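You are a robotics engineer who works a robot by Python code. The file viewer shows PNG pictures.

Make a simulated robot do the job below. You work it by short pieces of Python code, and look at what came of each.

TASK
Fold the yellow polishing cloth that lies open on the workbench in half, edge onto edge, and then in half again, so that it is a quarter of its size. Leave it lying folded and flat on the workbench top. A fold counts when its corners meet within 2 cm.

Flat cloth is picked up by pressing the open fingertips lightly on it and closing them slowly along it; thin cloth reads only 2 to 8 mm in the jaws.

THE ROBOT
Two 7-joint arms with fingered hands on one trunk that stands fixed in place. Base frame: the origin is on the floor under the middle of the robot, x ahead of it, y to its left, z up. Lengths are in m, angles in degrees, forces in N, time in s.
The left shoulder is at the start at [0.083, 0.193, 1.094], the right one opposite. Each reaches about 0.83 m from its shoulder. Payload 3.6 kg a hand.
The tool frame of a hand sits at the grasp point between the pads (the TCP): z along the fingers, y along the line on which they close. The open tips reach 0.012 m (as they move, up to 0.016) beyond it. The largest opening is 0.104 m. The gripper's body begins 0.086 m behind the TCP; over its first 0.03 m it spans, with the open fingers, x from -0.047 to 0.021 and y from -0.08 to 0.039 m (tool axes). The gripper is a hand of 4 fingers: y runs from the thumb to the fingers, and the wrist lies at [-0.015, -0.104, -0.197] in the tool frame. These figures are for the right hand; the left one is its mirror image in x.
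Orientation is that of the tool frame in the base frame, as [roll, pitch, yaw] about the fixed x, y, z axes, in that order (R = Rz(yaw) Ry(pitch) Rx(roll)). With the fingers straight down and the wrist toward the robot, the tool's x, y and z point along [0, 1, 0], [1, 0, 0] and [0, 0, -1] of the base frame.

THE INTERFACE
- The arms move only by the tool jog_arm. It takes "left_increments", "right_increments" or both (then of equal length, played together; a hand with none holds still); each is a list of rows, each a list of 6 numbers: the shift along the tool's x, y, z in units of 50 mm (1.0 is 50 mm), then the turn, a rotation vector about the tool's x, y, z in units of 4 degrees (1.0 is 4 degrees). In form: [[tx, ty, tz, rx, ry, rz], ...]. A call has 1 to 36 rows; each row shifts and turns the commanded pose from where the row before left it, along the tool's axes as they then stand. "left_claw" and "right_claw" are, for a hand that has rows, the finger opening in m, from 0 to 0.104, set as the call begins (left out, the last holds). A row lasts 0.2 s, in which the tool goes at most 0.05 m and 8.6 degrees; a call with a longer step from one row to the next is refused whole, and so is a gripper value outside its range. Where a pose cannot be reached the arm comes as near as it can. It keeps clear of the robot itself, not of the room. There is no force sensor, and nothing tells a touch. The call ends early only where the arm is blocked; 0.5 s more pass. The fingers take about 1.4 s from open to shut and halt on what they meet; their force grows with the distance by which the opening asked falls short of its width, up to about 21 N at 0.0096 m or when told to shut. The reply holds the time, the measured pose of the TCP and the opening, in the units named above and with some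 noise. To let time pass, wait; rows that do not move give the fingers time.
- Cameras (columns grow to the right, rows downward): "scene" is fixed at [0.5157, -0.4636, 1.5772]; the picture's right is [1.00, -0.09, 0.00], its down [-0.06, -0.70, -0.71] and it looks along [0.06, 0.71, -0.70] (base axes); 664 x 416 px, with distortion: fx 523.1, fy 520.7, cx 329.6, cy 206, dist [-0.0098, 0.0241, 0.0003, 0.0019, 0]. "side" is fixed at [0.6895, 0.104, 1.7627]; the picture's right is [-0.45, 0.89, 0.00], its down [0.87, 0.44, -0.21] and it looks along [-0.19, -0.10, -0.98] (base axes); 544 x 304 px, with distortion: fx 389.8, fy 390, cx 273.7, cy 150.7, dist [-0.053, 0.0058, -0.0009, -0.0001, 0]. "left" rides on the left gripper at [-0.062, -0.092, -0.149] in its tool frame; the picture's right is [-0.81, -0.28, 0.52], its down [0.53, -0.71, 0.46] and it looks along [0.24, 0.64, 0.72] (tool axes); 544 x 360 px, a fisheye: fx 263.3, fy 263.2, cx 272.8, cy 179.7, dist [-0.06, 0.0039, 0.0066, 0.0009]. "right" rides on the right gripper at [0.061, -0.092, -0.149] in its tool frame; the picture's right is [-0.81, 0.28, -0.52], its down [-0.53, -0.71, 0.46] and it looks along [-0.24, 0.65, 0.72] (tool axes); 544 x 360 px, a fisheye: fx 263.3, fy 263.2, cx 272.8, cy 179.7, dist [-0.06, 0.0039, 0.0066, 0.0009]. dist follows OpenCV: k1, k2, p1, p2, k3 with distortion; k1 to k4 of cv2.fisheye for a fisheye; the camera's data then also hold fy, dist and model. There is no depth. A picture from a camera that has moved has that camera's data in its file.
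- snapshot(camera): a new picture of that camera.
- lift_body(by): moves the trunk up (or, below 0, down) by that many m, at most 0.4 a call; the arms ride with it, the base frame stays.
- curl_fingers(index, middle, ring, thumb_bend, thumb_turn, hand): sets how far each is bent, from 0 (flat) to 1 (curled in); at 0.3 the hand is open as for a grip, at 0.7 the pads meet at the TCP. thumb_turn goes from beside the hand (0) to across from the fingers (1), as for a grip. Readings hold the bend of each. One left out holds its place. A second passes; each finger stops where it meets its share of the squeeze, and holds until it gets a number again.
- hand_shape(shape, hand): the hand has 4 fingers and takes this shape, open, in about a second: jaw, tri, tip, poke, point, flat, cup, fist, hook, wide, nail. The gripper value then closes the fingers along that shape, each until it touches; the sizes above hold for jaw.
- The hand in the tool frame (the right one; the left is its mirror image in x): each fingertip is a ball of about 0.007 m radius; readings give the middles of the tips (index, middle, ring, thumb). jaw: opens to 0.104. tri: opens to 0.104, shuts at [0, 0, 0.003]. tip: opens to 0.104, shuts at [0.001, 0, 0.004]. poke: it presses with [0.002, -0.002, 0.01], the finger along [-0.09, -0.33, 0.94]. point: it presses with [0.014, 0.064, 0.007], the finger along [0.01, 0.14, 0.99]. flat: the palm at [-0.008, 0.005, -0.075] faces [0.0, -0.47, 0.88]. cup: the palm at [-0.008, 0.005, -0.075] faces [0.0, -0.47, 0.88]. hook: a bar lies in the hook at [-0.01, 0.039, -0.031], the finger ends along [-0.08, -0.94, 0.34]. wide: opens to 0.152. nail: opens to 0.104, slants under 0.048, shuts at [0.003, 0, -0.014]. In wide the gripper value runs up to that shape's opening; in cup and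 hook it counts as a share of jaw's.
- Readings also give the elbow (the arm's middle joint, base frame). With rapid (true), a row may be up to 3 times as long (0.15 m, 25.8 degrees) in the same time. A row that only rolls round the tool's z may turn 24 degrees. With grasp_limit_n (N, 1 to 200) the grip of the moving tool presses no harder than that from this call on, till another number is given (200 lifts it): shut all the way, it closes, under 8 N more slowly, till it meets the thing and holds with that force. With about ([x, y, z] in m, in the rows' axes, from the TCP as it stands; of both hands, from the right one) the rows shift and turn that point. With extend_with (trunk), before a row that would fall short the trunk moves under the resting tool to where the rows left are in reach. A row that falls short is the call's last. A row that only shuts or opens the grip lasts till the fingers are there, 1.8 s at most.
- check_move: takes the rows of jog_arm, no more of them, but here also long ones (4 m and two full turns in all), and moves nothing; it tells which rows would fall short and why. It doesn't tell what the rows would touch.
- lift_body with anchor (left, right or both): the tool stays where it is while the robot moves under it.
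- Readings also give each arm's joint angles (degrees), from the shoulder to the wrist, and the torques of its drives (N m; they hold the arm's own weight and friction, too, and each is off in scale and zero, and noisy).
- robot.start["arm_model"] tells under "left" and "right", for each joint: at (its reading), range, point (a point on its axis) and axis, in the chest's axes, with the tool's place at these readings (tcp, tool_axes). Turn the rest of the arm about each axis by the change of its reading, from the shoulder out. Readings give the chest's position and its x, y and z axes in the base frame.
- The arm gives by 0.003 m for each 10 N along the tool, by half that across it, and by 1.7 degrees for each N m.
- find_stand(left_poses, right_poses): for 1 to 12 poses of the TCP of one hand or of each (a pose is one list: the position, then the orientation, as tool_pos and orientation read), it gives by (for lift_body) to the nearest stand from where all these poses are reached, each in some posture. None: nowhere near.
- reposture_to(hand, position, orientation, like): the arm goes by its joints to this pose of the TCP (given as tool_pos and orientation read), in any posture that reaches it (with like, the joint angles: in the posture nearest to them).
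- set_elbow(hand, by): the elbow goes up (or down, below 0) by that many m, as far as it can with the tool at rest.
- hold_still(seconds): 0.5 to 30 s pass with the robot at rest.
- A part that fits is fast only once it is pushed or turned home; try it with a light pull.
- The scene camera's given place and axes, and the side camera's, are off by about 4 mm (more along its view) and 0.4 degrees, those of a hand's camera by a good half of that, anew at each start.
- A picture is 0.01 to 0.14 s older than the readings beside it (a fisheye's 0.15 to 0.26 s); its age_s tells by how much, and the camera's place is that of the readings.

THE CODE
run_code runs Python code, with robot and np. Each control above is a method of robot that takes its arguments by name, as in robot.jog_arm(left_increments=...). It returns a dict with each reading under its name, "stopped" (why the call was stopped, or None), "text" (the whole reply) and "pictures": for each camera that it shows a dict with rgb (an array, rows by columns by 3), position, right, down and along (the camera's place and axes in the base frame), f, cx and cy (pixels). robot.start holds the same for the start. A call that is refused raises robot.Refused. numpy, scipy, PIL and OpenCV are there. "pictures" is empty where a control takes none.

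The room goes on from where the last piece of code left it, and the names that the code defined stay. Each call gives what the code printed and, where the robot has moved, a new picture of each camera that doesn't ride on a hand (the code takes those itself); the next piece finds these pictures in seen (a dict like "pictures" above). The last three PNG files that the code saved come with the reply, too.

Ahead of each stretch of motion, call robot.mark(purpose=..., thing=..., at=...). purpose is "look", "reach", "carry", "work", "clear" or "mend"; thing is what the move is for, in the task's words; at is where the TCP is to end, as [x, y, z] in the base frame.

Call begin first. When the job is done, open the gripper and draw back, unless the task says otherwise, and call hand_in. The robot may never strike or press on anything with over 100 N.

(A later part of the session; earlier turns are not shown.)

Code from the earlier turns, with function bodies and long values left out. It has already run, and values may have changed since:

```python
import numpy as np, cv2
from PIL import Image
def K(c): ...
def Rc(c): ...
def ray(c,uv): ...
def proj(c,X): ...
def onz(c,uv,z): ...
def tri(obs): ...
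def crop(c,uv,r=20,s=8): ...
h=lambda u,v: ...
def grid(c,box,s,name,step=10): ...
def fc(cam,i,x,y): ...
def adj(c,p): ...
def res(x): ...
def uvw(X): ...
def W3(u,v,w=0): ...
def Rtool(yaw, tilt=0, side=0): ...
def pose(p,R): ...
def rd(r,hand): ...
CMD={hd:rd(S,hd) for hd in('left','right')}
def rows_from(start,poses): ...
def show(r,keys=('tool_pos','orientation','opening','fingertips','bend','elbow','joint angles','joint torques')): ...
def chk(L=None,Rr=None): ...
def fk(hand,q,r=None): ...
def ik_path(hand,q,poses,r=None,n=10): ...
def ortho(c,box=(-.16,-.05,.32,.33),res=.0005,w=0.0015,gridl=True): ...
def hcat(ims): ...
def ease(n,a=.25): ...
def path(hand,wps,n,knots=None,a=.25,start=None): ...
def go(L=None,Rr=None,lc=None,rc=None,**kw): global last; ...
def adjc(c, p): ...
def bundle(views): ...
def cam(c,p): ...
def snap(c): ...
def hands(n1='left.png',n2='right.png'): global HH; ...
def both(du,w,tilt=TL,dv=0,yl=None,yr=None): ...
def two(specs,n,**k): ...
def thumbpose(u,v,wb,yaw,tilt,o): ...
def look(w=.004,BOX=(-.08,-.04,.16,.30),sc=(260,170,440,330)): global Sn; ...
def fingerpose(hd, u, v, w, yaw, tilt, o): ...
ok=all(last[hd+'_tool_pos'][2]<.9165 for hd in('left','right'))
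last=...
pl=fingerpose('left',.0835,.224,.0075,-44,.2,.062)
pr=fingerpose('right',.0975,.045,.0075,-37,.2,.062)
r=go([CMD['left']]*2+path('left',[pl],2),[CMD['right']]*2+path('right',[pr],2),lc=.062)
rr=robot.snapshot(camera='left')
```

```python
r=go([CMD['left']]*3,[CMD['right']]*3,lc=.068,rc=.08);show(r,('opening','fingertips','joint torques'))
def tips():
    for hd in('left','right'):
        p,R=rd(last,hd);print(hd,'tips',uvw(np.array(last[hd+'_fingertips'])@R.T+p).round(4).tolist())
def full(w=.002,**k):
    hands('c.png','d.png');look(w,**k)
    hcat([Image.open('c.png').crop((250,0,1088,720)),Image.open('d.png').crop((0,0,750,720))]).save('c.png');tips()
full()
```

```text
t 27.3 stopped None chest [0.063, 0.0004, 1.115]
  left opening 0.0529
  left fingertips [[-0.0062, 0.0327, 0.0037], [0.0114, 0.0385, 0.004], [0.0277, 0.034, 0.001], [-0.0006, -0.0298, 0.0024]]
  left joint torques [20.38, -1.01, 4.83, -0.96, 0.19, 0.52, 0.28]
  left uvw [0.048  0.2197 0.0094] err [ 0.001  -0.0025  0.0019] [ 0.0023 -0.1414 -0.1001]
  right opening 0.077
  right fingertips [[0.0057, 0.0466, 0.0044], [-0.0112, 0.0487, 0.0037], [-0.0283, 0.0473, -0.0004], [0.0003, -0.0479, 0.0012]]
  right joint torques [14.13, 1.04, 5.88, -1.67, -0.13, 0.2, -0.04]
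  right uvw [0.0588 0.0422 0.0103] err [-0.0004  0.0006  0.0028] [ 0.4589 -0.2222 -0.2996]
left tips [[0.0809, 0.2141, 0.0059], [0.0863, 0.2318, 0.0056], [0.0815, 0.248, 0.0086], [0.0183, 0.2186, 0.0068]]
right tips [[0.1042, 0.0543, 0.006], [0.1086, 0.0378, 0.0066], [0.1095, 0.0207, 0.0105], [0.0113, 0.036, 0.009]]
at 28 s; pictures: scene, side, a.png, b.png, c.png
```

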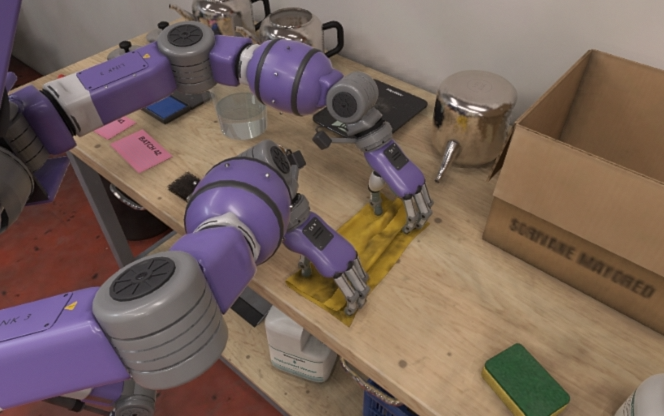

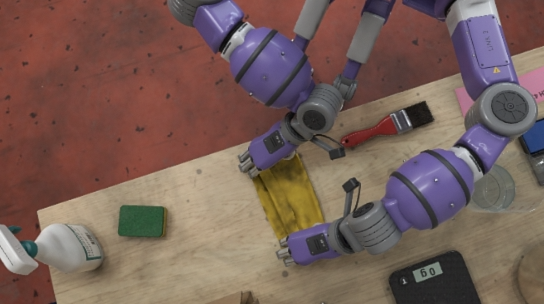

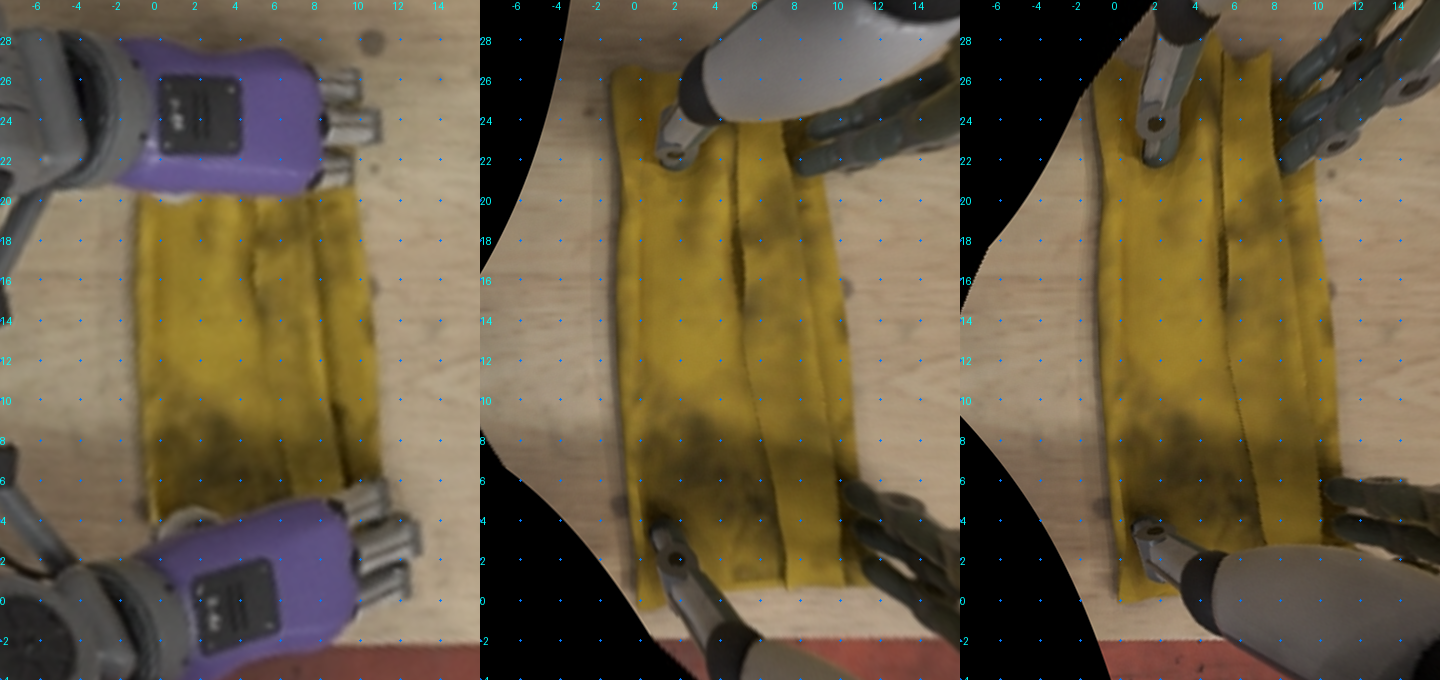

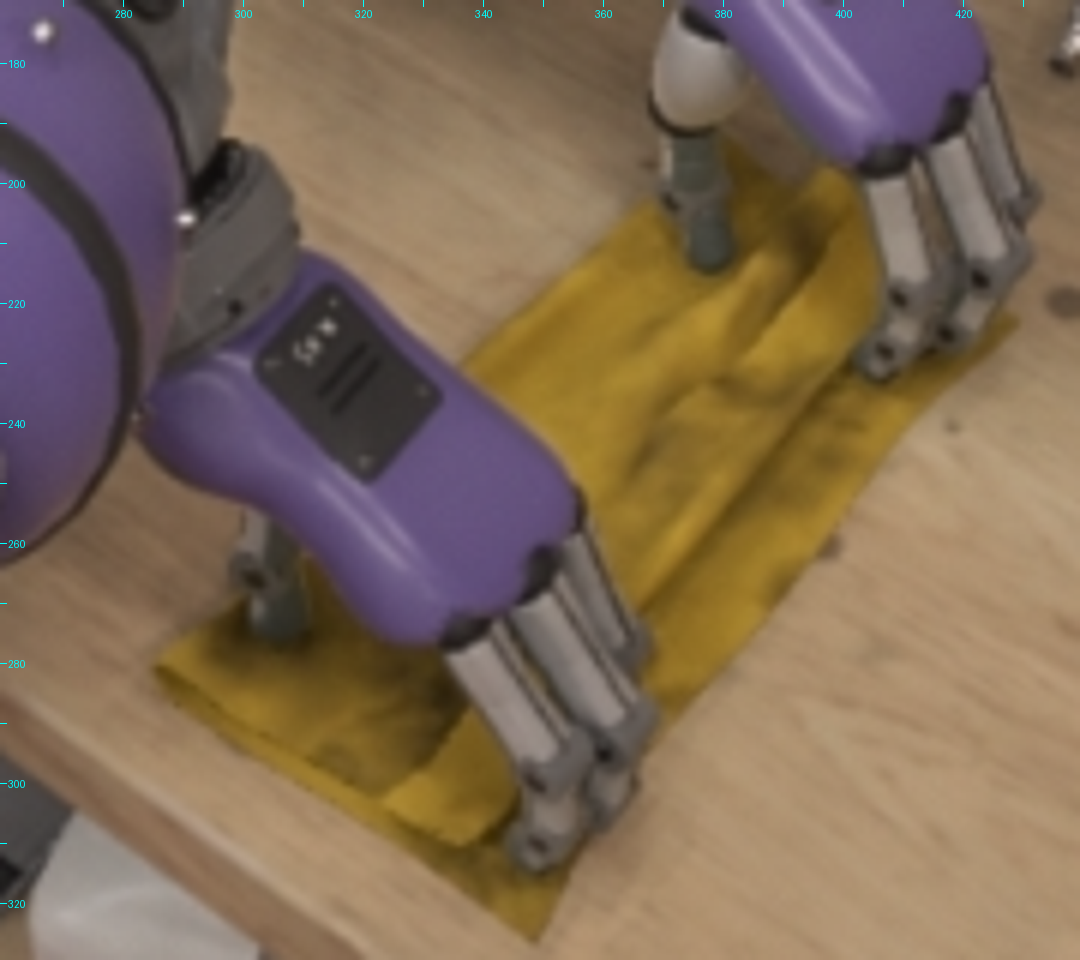

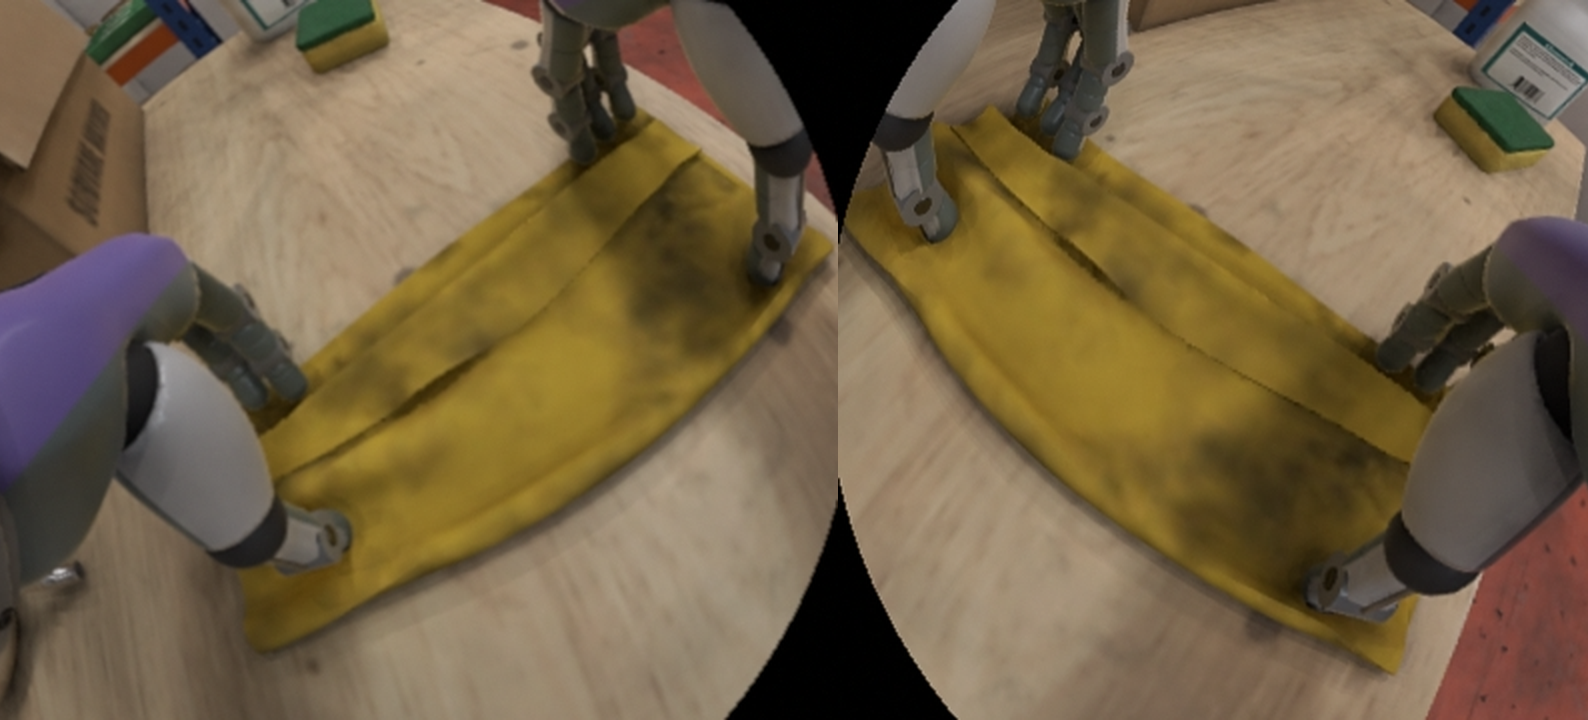

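```python
r=robot.hold_still(seconds=.5);last=r;show(r,('opening','bend','fingertips','joint torques'));tips()
```

```text
t 28.1 stopped None chest [0.0639, 0.0001, 1.1136]
  left opening 0.0485
  left bend [0.52, 0.5, 0.54, 0.52, 1.0]
  left fingertips [[-0.0062, 0.0309, 0.0039], [0.0112, 0.0338, 0.0037], [0.028, 0.0293, 0.0006], [-0.0006, -0.0298, 0.0024]]
  left joint torques [19.94, -0.65, 4.82, -0.93, 0.16, 0.5, 0.25]
  left uvw [0.0482 0.2193 0.0094] err [ 0.0009 -0.0029  0.0019] [ 0.0023 -0.1414 -0.1001]
  right opening 0.077
  right bend [0.4, 0.39, 0.4, 0.41, 0.98]
  right fingertips [[0.0057, 0.0466, 0.0044], [-0.0111, 0.0467, 0.0045], [-0.0283, 0.0473, -0.0004], [0.0003, -0.0479, 0.0012]]
  right joint torques [14.24, -0.04, 5.72, -1.68, -0.15, -0.02, -0.03]
  right uvw [0.0599 0.042  0.0108] err [ 0.0002 -0.0004  0.0033] [ 0.3791 -0.1622 -0.3996]
left tips [[0.0793, 0.2137, 0.0057], [0.0819, 0.2312, 0.0059], [0.077, 0.2479, 0.009], [0.0185, 0.2182, 0.0068]]
right tips [[0.1053, 0.0539, 0.0065], [0.1077, 0.0373, 0.0063], [0.1106, 0.0203, 0.0111], [0.0124, 0.0358, 0.0095]]
at 28 s; pictures: scene, side
```

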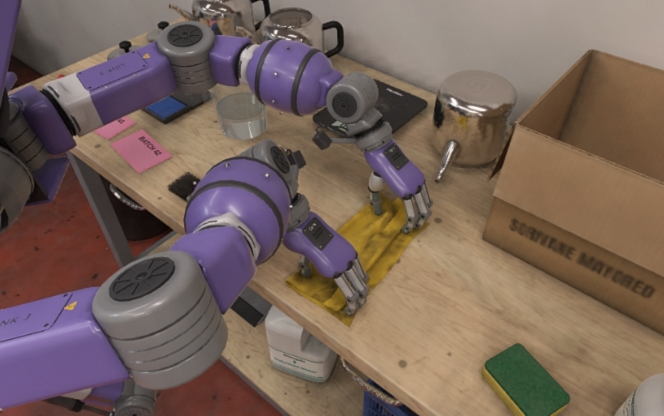

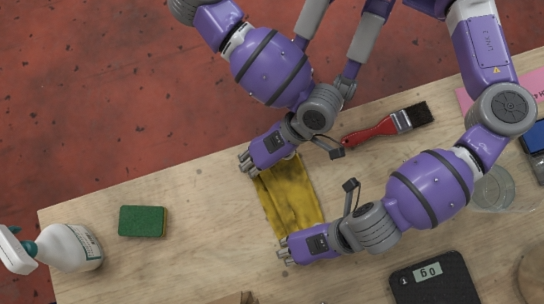

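```python
gL=(.064,.243);gR=(.087,.025)
YL,YR=-42,-38
pl=(W3(*gL,.031),Rtool(YL,-1));pr=(W3(*gR,.031),Rtool(YR,-1))
robot.mark(purpose='mend',thing='take the hem of the yellow polishing cloth again to lay it anew',at=[float(x) for x in W3(*gL,.012)])
up=lambda hd,d:(CMD[hd][0]+[0,0,d],CMD[hd][1])
r=go(path('left',[up('left',.022)],2),path('right',[up('right',.022)],2));show(r,('opening',))
r=go(path('left',[pl],4,a=.4),path('right',[pr],4,a=.4),.026,.026);show(r,('opening','fingertips','joint torques'))
full(.005)
```

```text
t 28.9 stopped None chest [0.0648, 0.0005, 1.1137]
  left opening 0.0656
  left uvw [0.0475 0.2217 0.0317] err [ 0.002  -0.0007  0.0022] [-0.1389 -0.1439 -0.    ]
  right opening 0.0764
  right uvw [0.059  0.0417 0.0303] err [-0.0006  0.0001  0.0008] [ 0.5   -0.002 -0.199]
t 30.2 stopped None chest [0.0645, 0.0006, 1.1138]
  left opening 0.0256
  left fingertips [[-0.006, 0.0198, 0.0044], [0.0104, 0.02, 0.0042], [0.027, 0.0204, 0.0002], [0.0003, -0.0213, 0.0029]]
  left joint torques [22.77, 0.29, 5.17, -0.6, 0.39, 0.58, 0.26]
  left uvw [0.0649 0.2439 0.0331] err [ 0.0012 -0.      0.0021] [-0.1412 -0.007  -0.2999]
  right opening 0.0259
  right fingertips [[0.0062, 0.0205, 0.0034], [-0.0118, 0.0194, 0.0041], [-0.0277, 0.0206, 0.0003], [-0.0003, -0.0222, 0.0032]]
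  right joint torques [16.38, 0.13, 6.46, -2.34, -0.54, 0.38, 0.03]
  right uvw [0.0867 0.0265 0.0322] err [0.0008 0.0012 0.0012] [ 0.4999 -0.0112 -0.299 ]
left tips [[0.0849, 0.2388, 0.0284], [0.0843, 0.2552, 0.0286], [0.0839, 0.2718, 0.0325], [0.0435, 0.2431, 0.0305]]
right tips [[0.1062, 0.0351, 0.0284], [0.1073, 0.0171, 0.0276], [0.1104, 0.0014, 0.0312], [0.0646, 0.0235, 0.0295]]
at 30 s; pictures: scene, side, a.png, b.png, c.png
```

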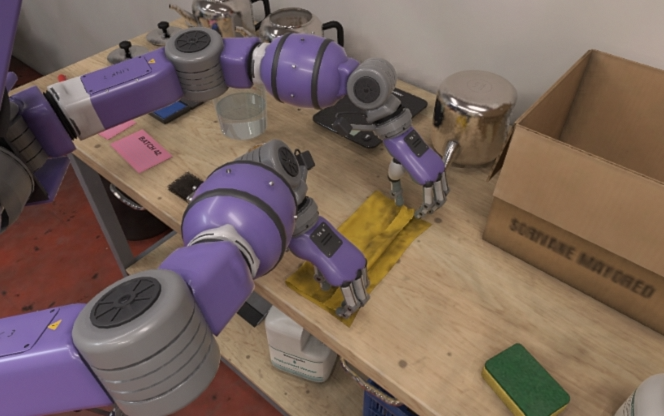

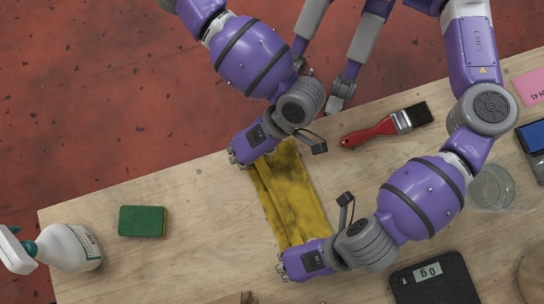

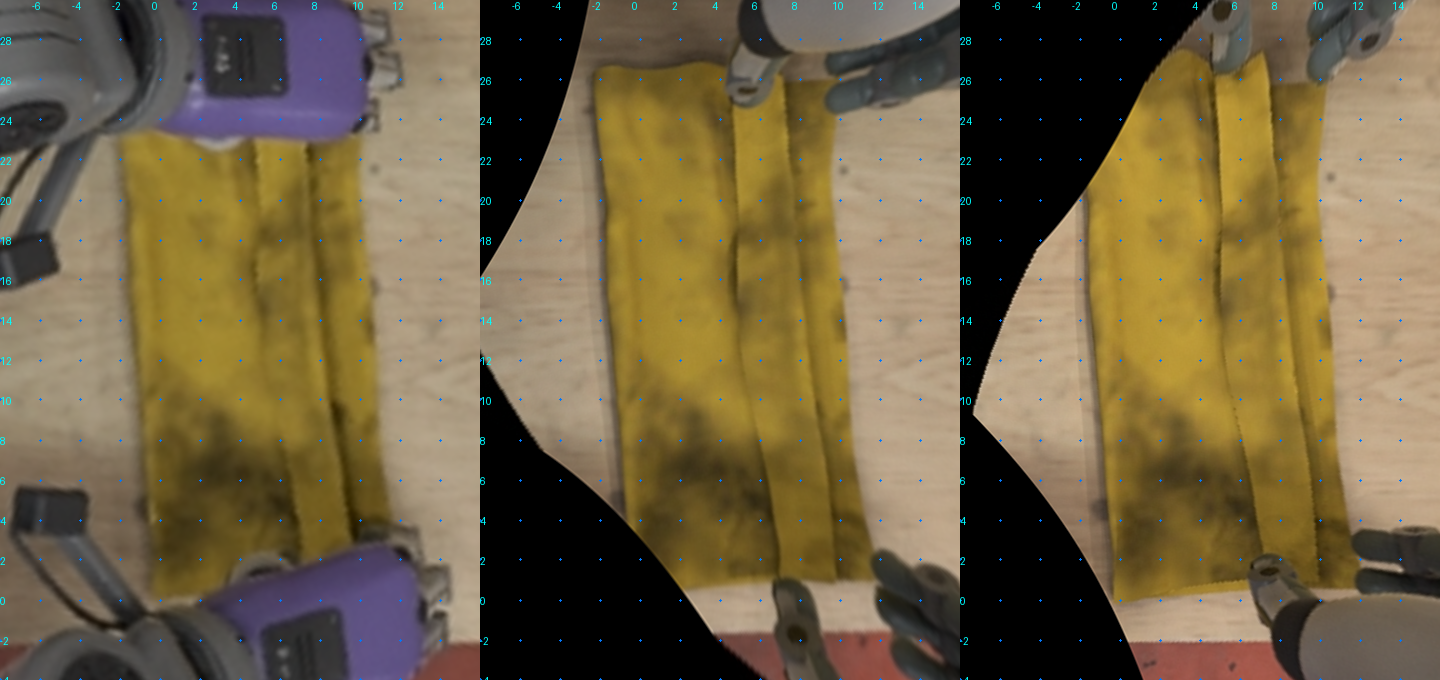

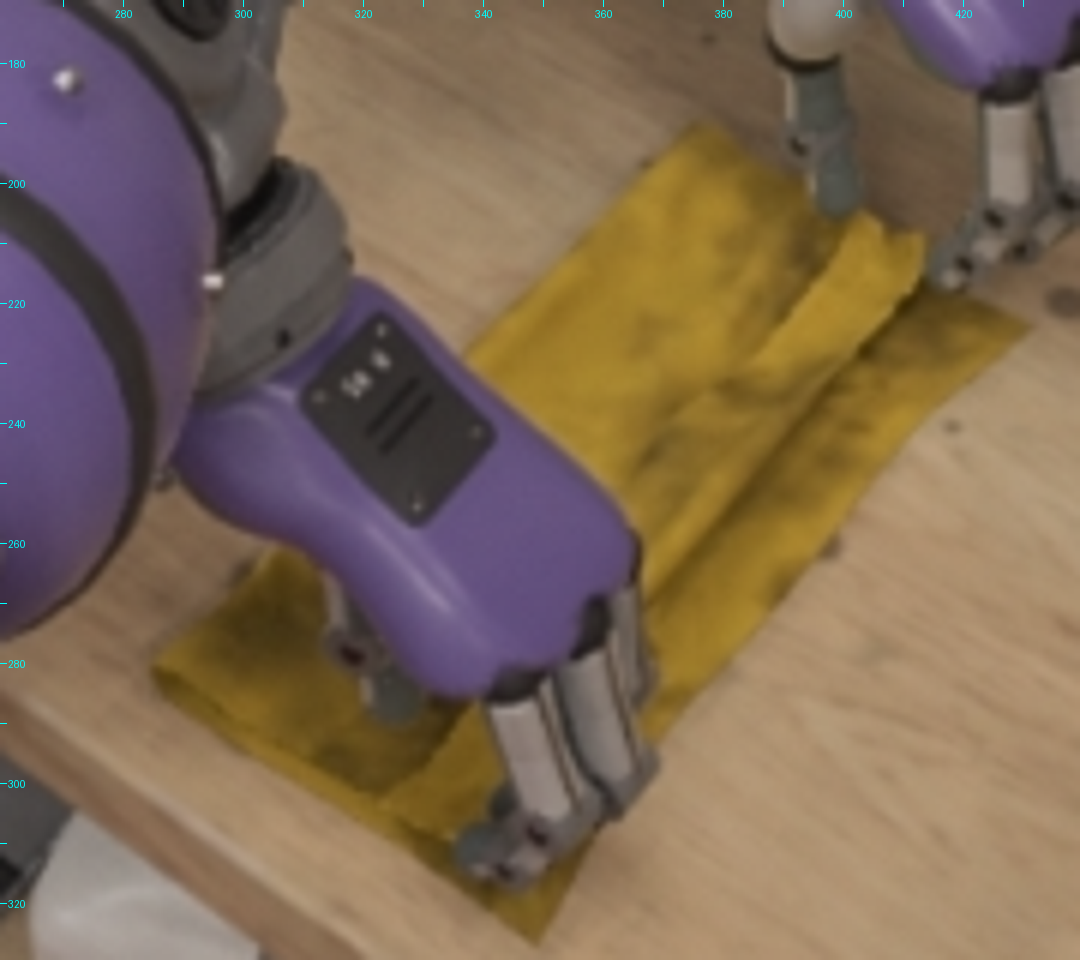

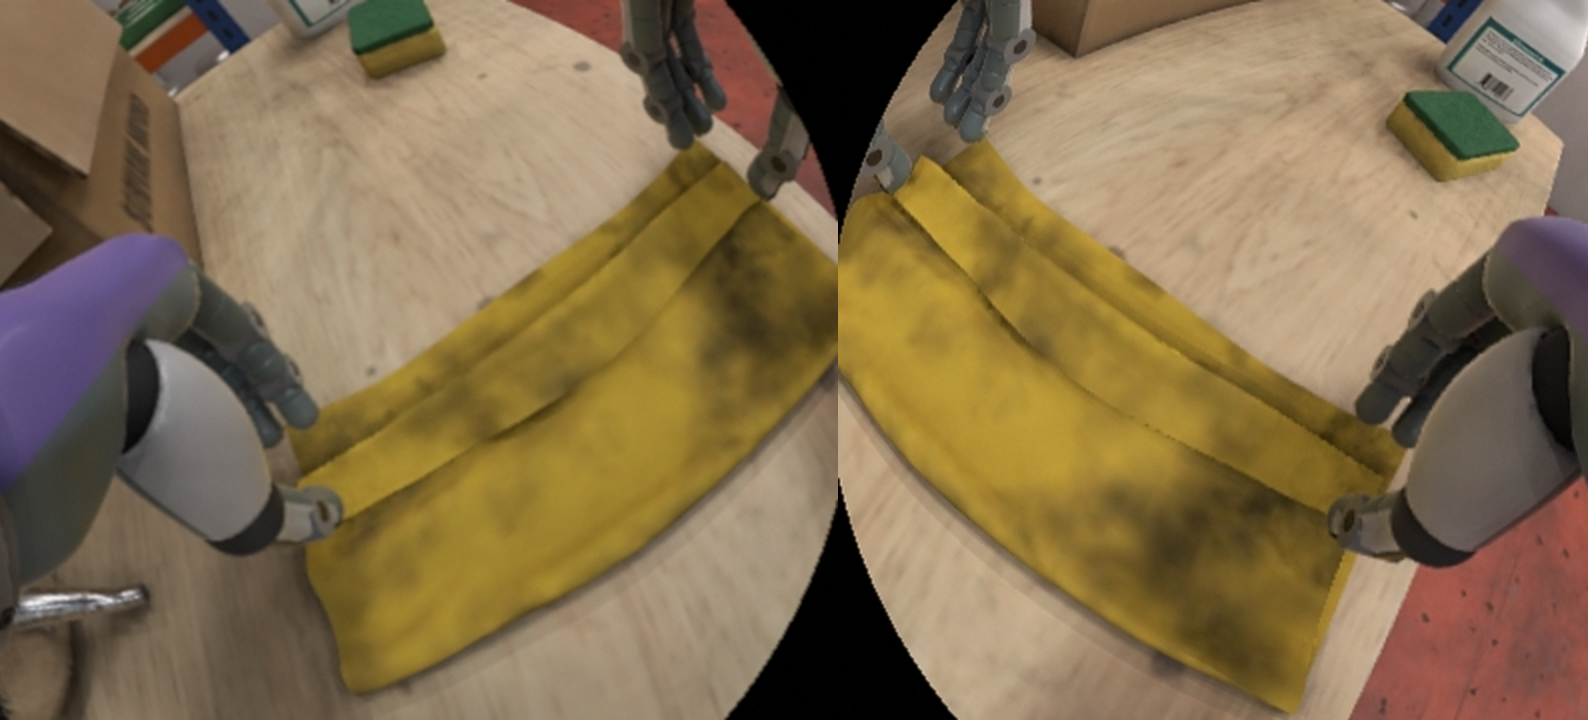

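```python
N_=np.array([np.cos(np.radians(5)),np.sin(np.radians(5))])
sl=np.array([.047,.213]);sr=np.array([.069,.050])
def TP(hd,d,wb,tilt=12):
    s=(sl if hd=='left' else sr)+d*N_
    return thumbpose(*s,wb-(.002 if hd=='left' else .0012),-49 if hd=='left' else -31,tilt,.04)
L=path('left',[TP('left',-.003,.012),TP('left',.003,.0025),TP('left',.012,.002),TP('left',.03,.002)],11,knots=[0,4,6.5,8,11],a=.2)
Rr=path('right',[TP('right',-.003,.012),TP('right',.003,.0025),TP('right',.012,.002),TP('right',.03,.002)],11,knots=[0,4,6.5,8,11],a=.2)
t=chk(L+[TP('left',.065,.002)],Rr+[TP('right',.065,.002)]);print(t)
cl=L[-1][0]+L[-1][1]@[-.062,-.092,-.149];cr=Rr[-1][0]+Rr[-1][1]@[.061,-.092,-.149];print('cam gap',np.linalg.norm(cl-cr))
if t.startswith('every row'):
    robot.mark(purpose='work',thing='stroke the hem of the yellow polishing cloth flat onto the lower edge',at=[float(x) for x in TP('left',.065,.002)[0]])
    r=go(L,Rr,.04,.04);show(r,('opening','joint torques'));full(.004)
```

```text
every row is in reach
left fingertips at the last pose, as now bent (base frame): [[0.741, 0.079, 0.921], [0.754, 0.091, 0.921], [0.767, 0.102, 0.925], [0.72, 0.114, 0.913]]
right fingertips at the last pose, as now bent (base frame): [[0.657, -0.029, 0.92], [0.649, -0.044, 0.92], [0.64, -0.059, 0.924], [0.619, -0.013, 0.912]]
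cam gap 0.07299568530380786
t 32.9 stopped None chest [0.063, -0.0008, 1.1232]
  left opening 0.0414
  left joint torques [22.1, 1.4, 5.32, 0.16, 0.35, 0.7, 0.34]
  left uvw [0.1044 0.214  0.018 ] err [ 0.0013 -0.0012  0.0025] [-0.0852 -0.2068  0.0998]
  right opening 0.0364
  right joint torques [15.77, 0.29, 6.11, -2.57, -0.66, 0.32, -0.05]
  right uvw [0.1245 0.0594 0.0188] err [ 0.0008 -0.0001  0.0025] [ 0.7024 -0.1915 -0.3988]
left tips [[0.131, 0.2067, 0.0206], [0.1318, 0.2228, 0.0195], [0.1332, 0.2402, 0.0236], [0.0781, 0.2159, 0.0096]]
right tips [[0.1498, 0.0715, 0.0213], [0.1539, 0.055, 0.0204], [0.1572, 0.0393, 0.024], [0.0984, 0.0523, 0.0103]]
at 33 s; pictures: scene, side, a.png, b.png, c.png
```

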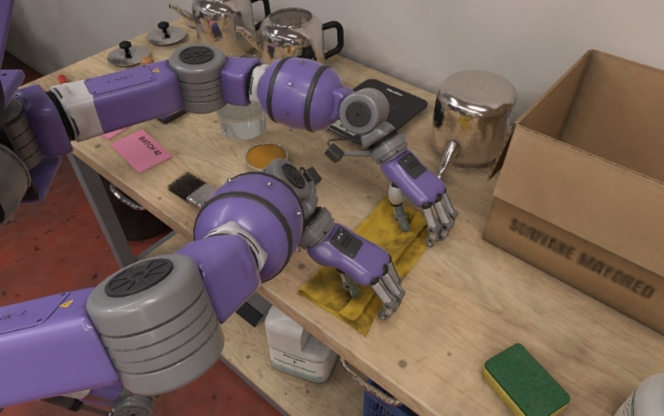

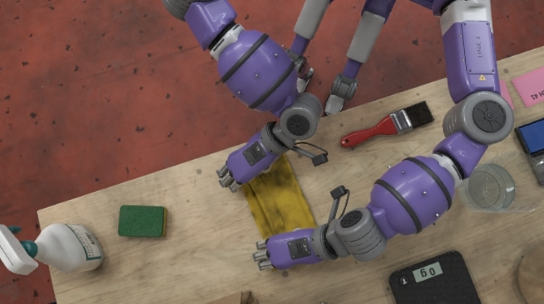

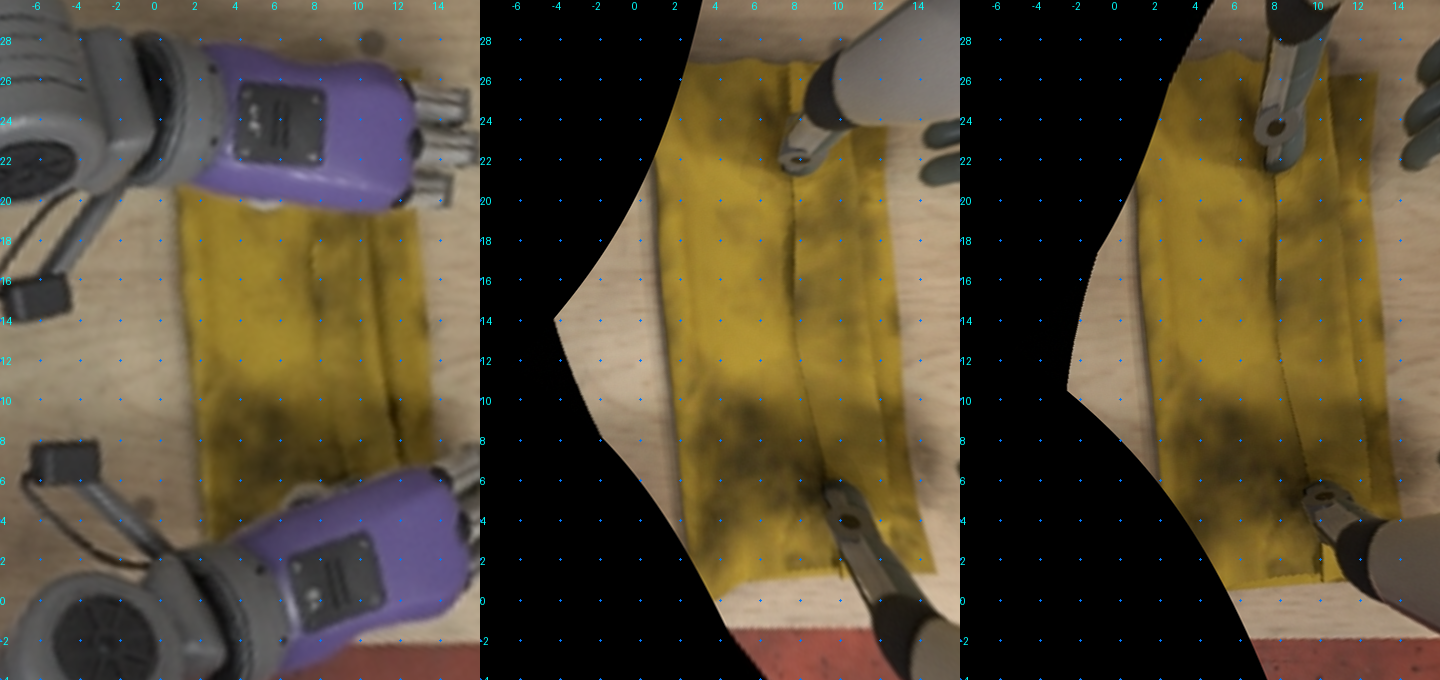

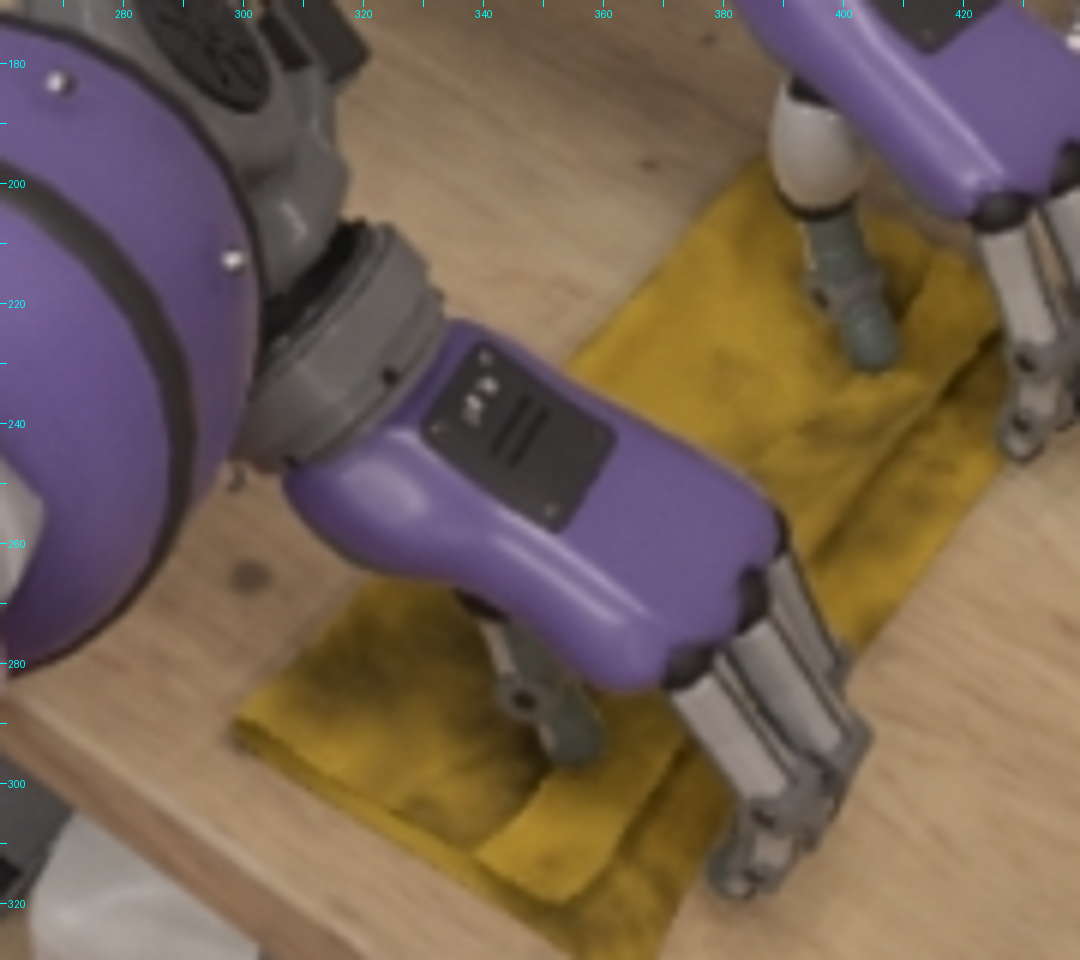

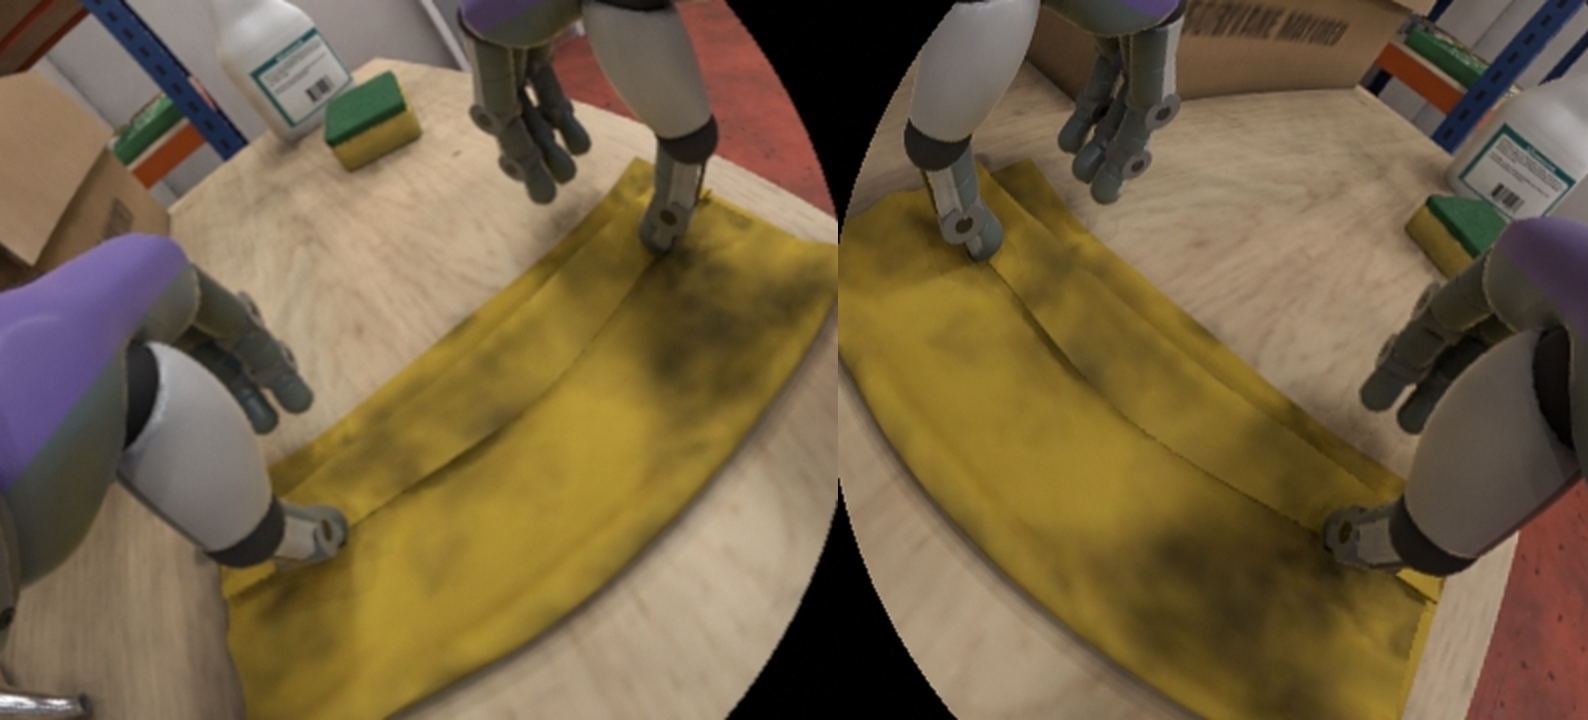

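```python
def pivot(hd,tilt,dw=0,o=.04):
    p,R=CMD[hd];th=p+R@np.array([0,-(.007+o/2),.003]);yaw=np.degrees(np.arctan2(R[1,1],R[0,1]))
    Rn=Rtool(yaw+(5 if hd=='left' else -5),tilt);return th+[0,0,dw]-Rn@np.array([0,-(.007+o/2),.003]),Rn
L=path('left',[pivot('left',.6)],4,a=.4);Rr=path('right',[pivot('right',.0,-.0004)],4,a=.4)
t=chk(L,Rr);print(t)
cl=L[-1][0]+L[-1][1]@[-.062,-.092,-.149];cr=Rr[-1][0]+Rr[-1][1]@[.061,-.092,-.149];print('cam gap',np.linalg.norm(cl-cr))
if t.startswith('every row'):
    robot.mark(purpose='mend',thing='pinch the doubled hem of the yellow polishing cloth to open the fold',at=[float(x) for x in L[-1][0]])
    r=go(L,Rr);show(r,('opening','joint torques'));full(.004,BOX=(-.04,-.04,.20,.30),sc=(280,180,460,345))
```

```text
every row is in reach
left fingertips at the last pose, as now bent (base frame): [[0.724, 0.099, 0.911], [0.735, 0.111, 0.911], [0.748, 0.123, 0.915], [0.688, 0.142, 0.912]]
right fingertips at the last pose, as now bent (base frame): [[0.635, -0.015, 0.91], [0.625, -0.029, 0.91], [0.616, -0.043, 0.914], [0.587, 0.013, 0.911]]
cam gap 0.05158858816604495
t 34.0 stopped None chest [0.0629, -0.0007, 1.1232]
  left opening 0.0389
  left joint torques [23.8, 0.36, 4.7, -0.82, 0.26, 0.53, 0.35]
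  left uvw [0.1049 0.2179 0.0138] err [0.0019 0.0005 0.0035] [ 0.218  -0.35   -0.1003]
  right opening 0.0372
  right joint torques [16.94, 0.89, 5.94, -1.86, -0.7, 0.23, 0.0]
  right uvw [0.1242 0.0577 0.0124] err [-0.0004  0.0015  0.002 ] [ 0.5808 -0.0522 -0.1987]
left tips [[0.132, 0.2129, 0.0109], [0.1312, 0.229, 0.01], [0.132, 0.2465, 0.014], [0.077, 0.2174, 0.0115]]
right tips [[0.1504, 0.0677, 0.0091], [0.1529, 0.0509, 0.0083], [0.1556, 0.0351, 0.0119], [0.0965, 0.0525, 0.0097]]
at 34 s; pictures: scene, side, a.png, b.png, c.png
```

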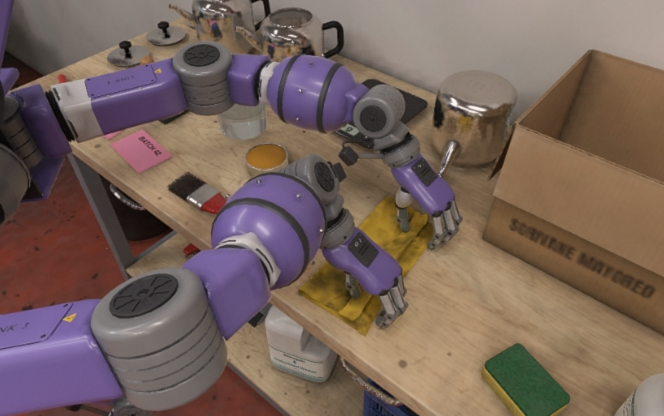

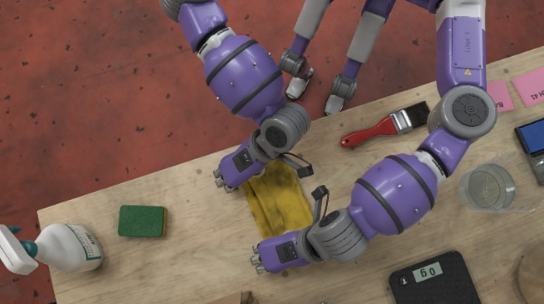

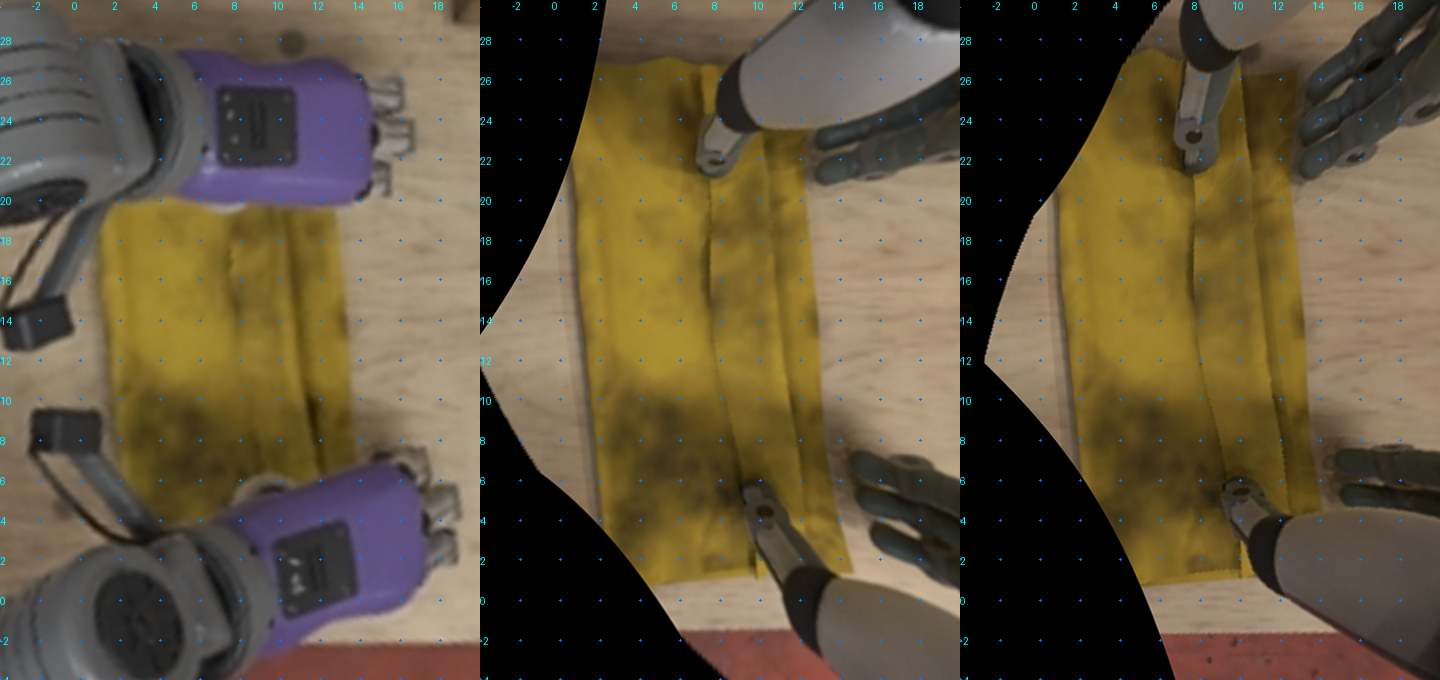

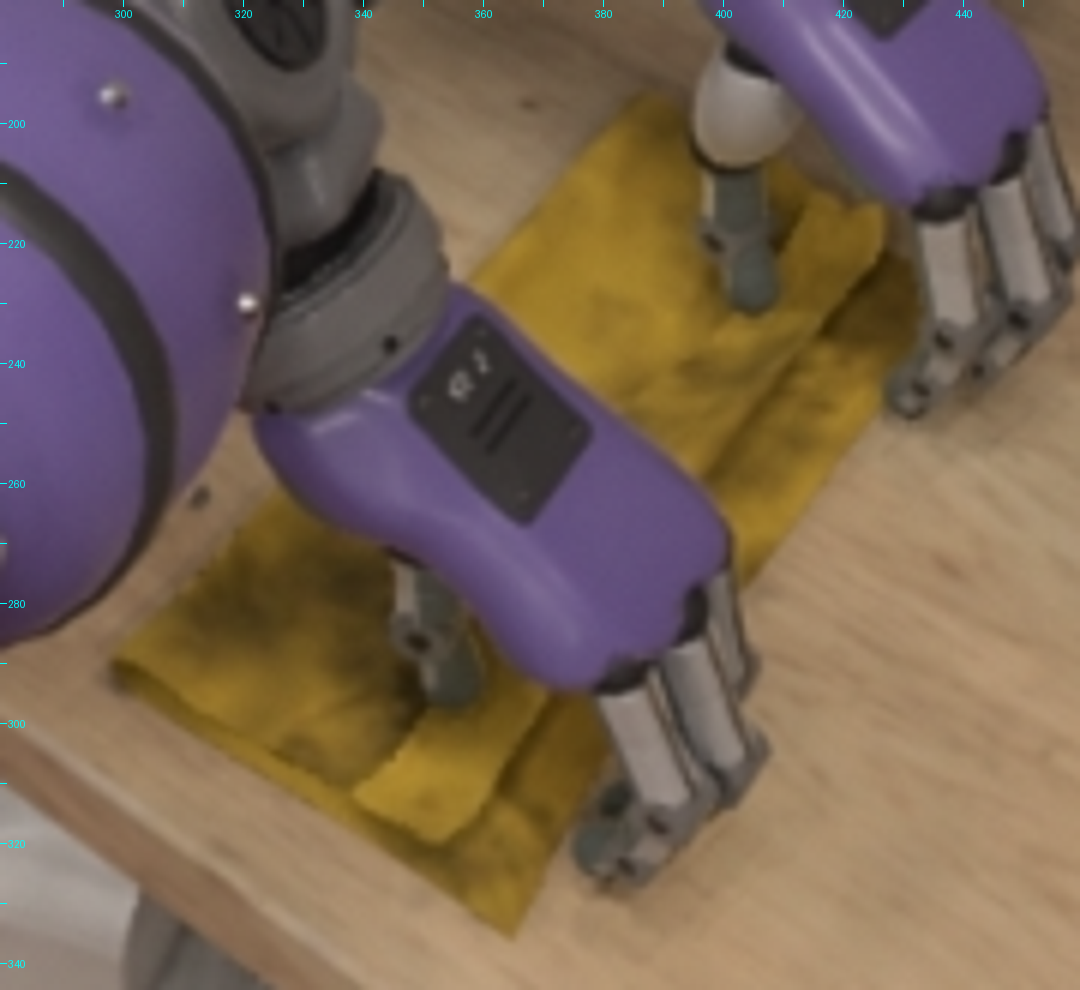

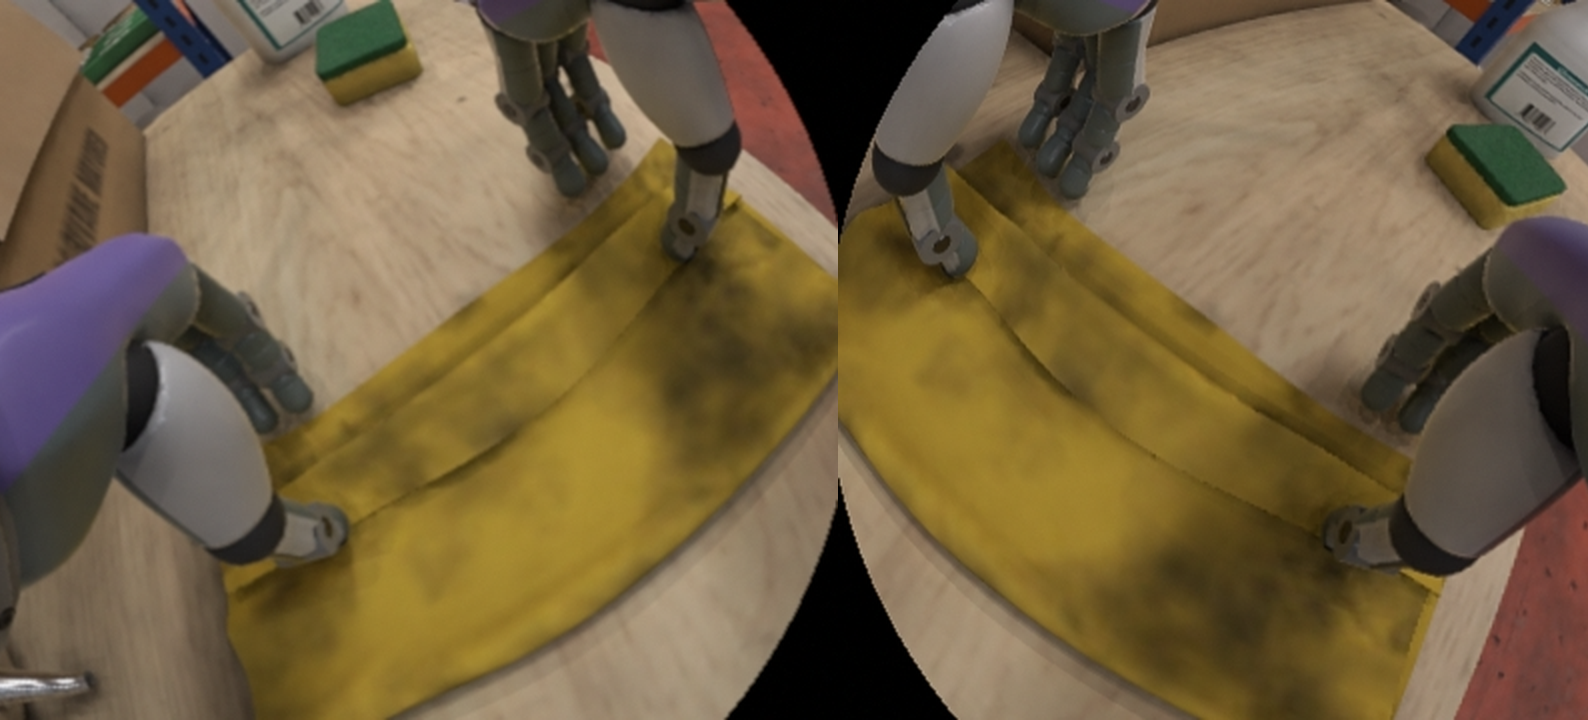

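```python
r=go([up('left',-.0017)],[CMD['right']])
r=go([CMD['left']]*4,[CMD['right']]*4,0.,0.,grasp_limit_n=7.5);show(r,('opening','fingertips','joint torques'));full(.002,BOX=(-.04,-.04,.20,.30),sc=(280,180,460,345))
```

```text
t 36.8 stopped None chest [0.0627, -0.0008, 1.1232]
  left opening 0.0
  left fingertips [[-0.0068, 0.0005, 0.0032], [0.0109, 0.003, 0.0044], [0.0276, 0.0, 0.0004], [0.0003, -0.005, 0.0035]]
  left joint torques [21.19, 0.71, 4.19, -0.5, 0.28, 0.44, 0.23]
  left uvw [0.1045 0.2154 0.0114] err [-0.0001 -0.001   0.0028] [ 0.2203 -0.4914 -0.1009]
  right opening 0.0
  right fingertips [[0.0072, 0.0012, 0.0043], [-0.0119, -0.0002, 0.0041], [-0.0281, -0.0008, 0.0004], [-0.0016, -0.0052, 0.0025]]
  right joint torques [16.53, 0.53, 6.07, -2.21, -0.63, 0.21, -0.02]
  right uvw [0.1243 0.0575 0.0126] err [-0.0005  0.0013  0.0022] [ 0.5442 -0.2718  0.0005]
left tips [[0.1052, 0.2086, 0.0081], [0.1074, 0.2264, 0.0071], [0.104, 0.243, 0.0112], [0.0996, 0.2156, 0.0078]]
right tips [[0.1243, 0.0648, 0.0084], [0.126, 0.0457, 0.0084], [0.128, 0.0296, 0.0119], [0.1194, 0.0551, 0.0101]]
at 37 s; pictures: scene, side, a.png, b.png, c.png
```

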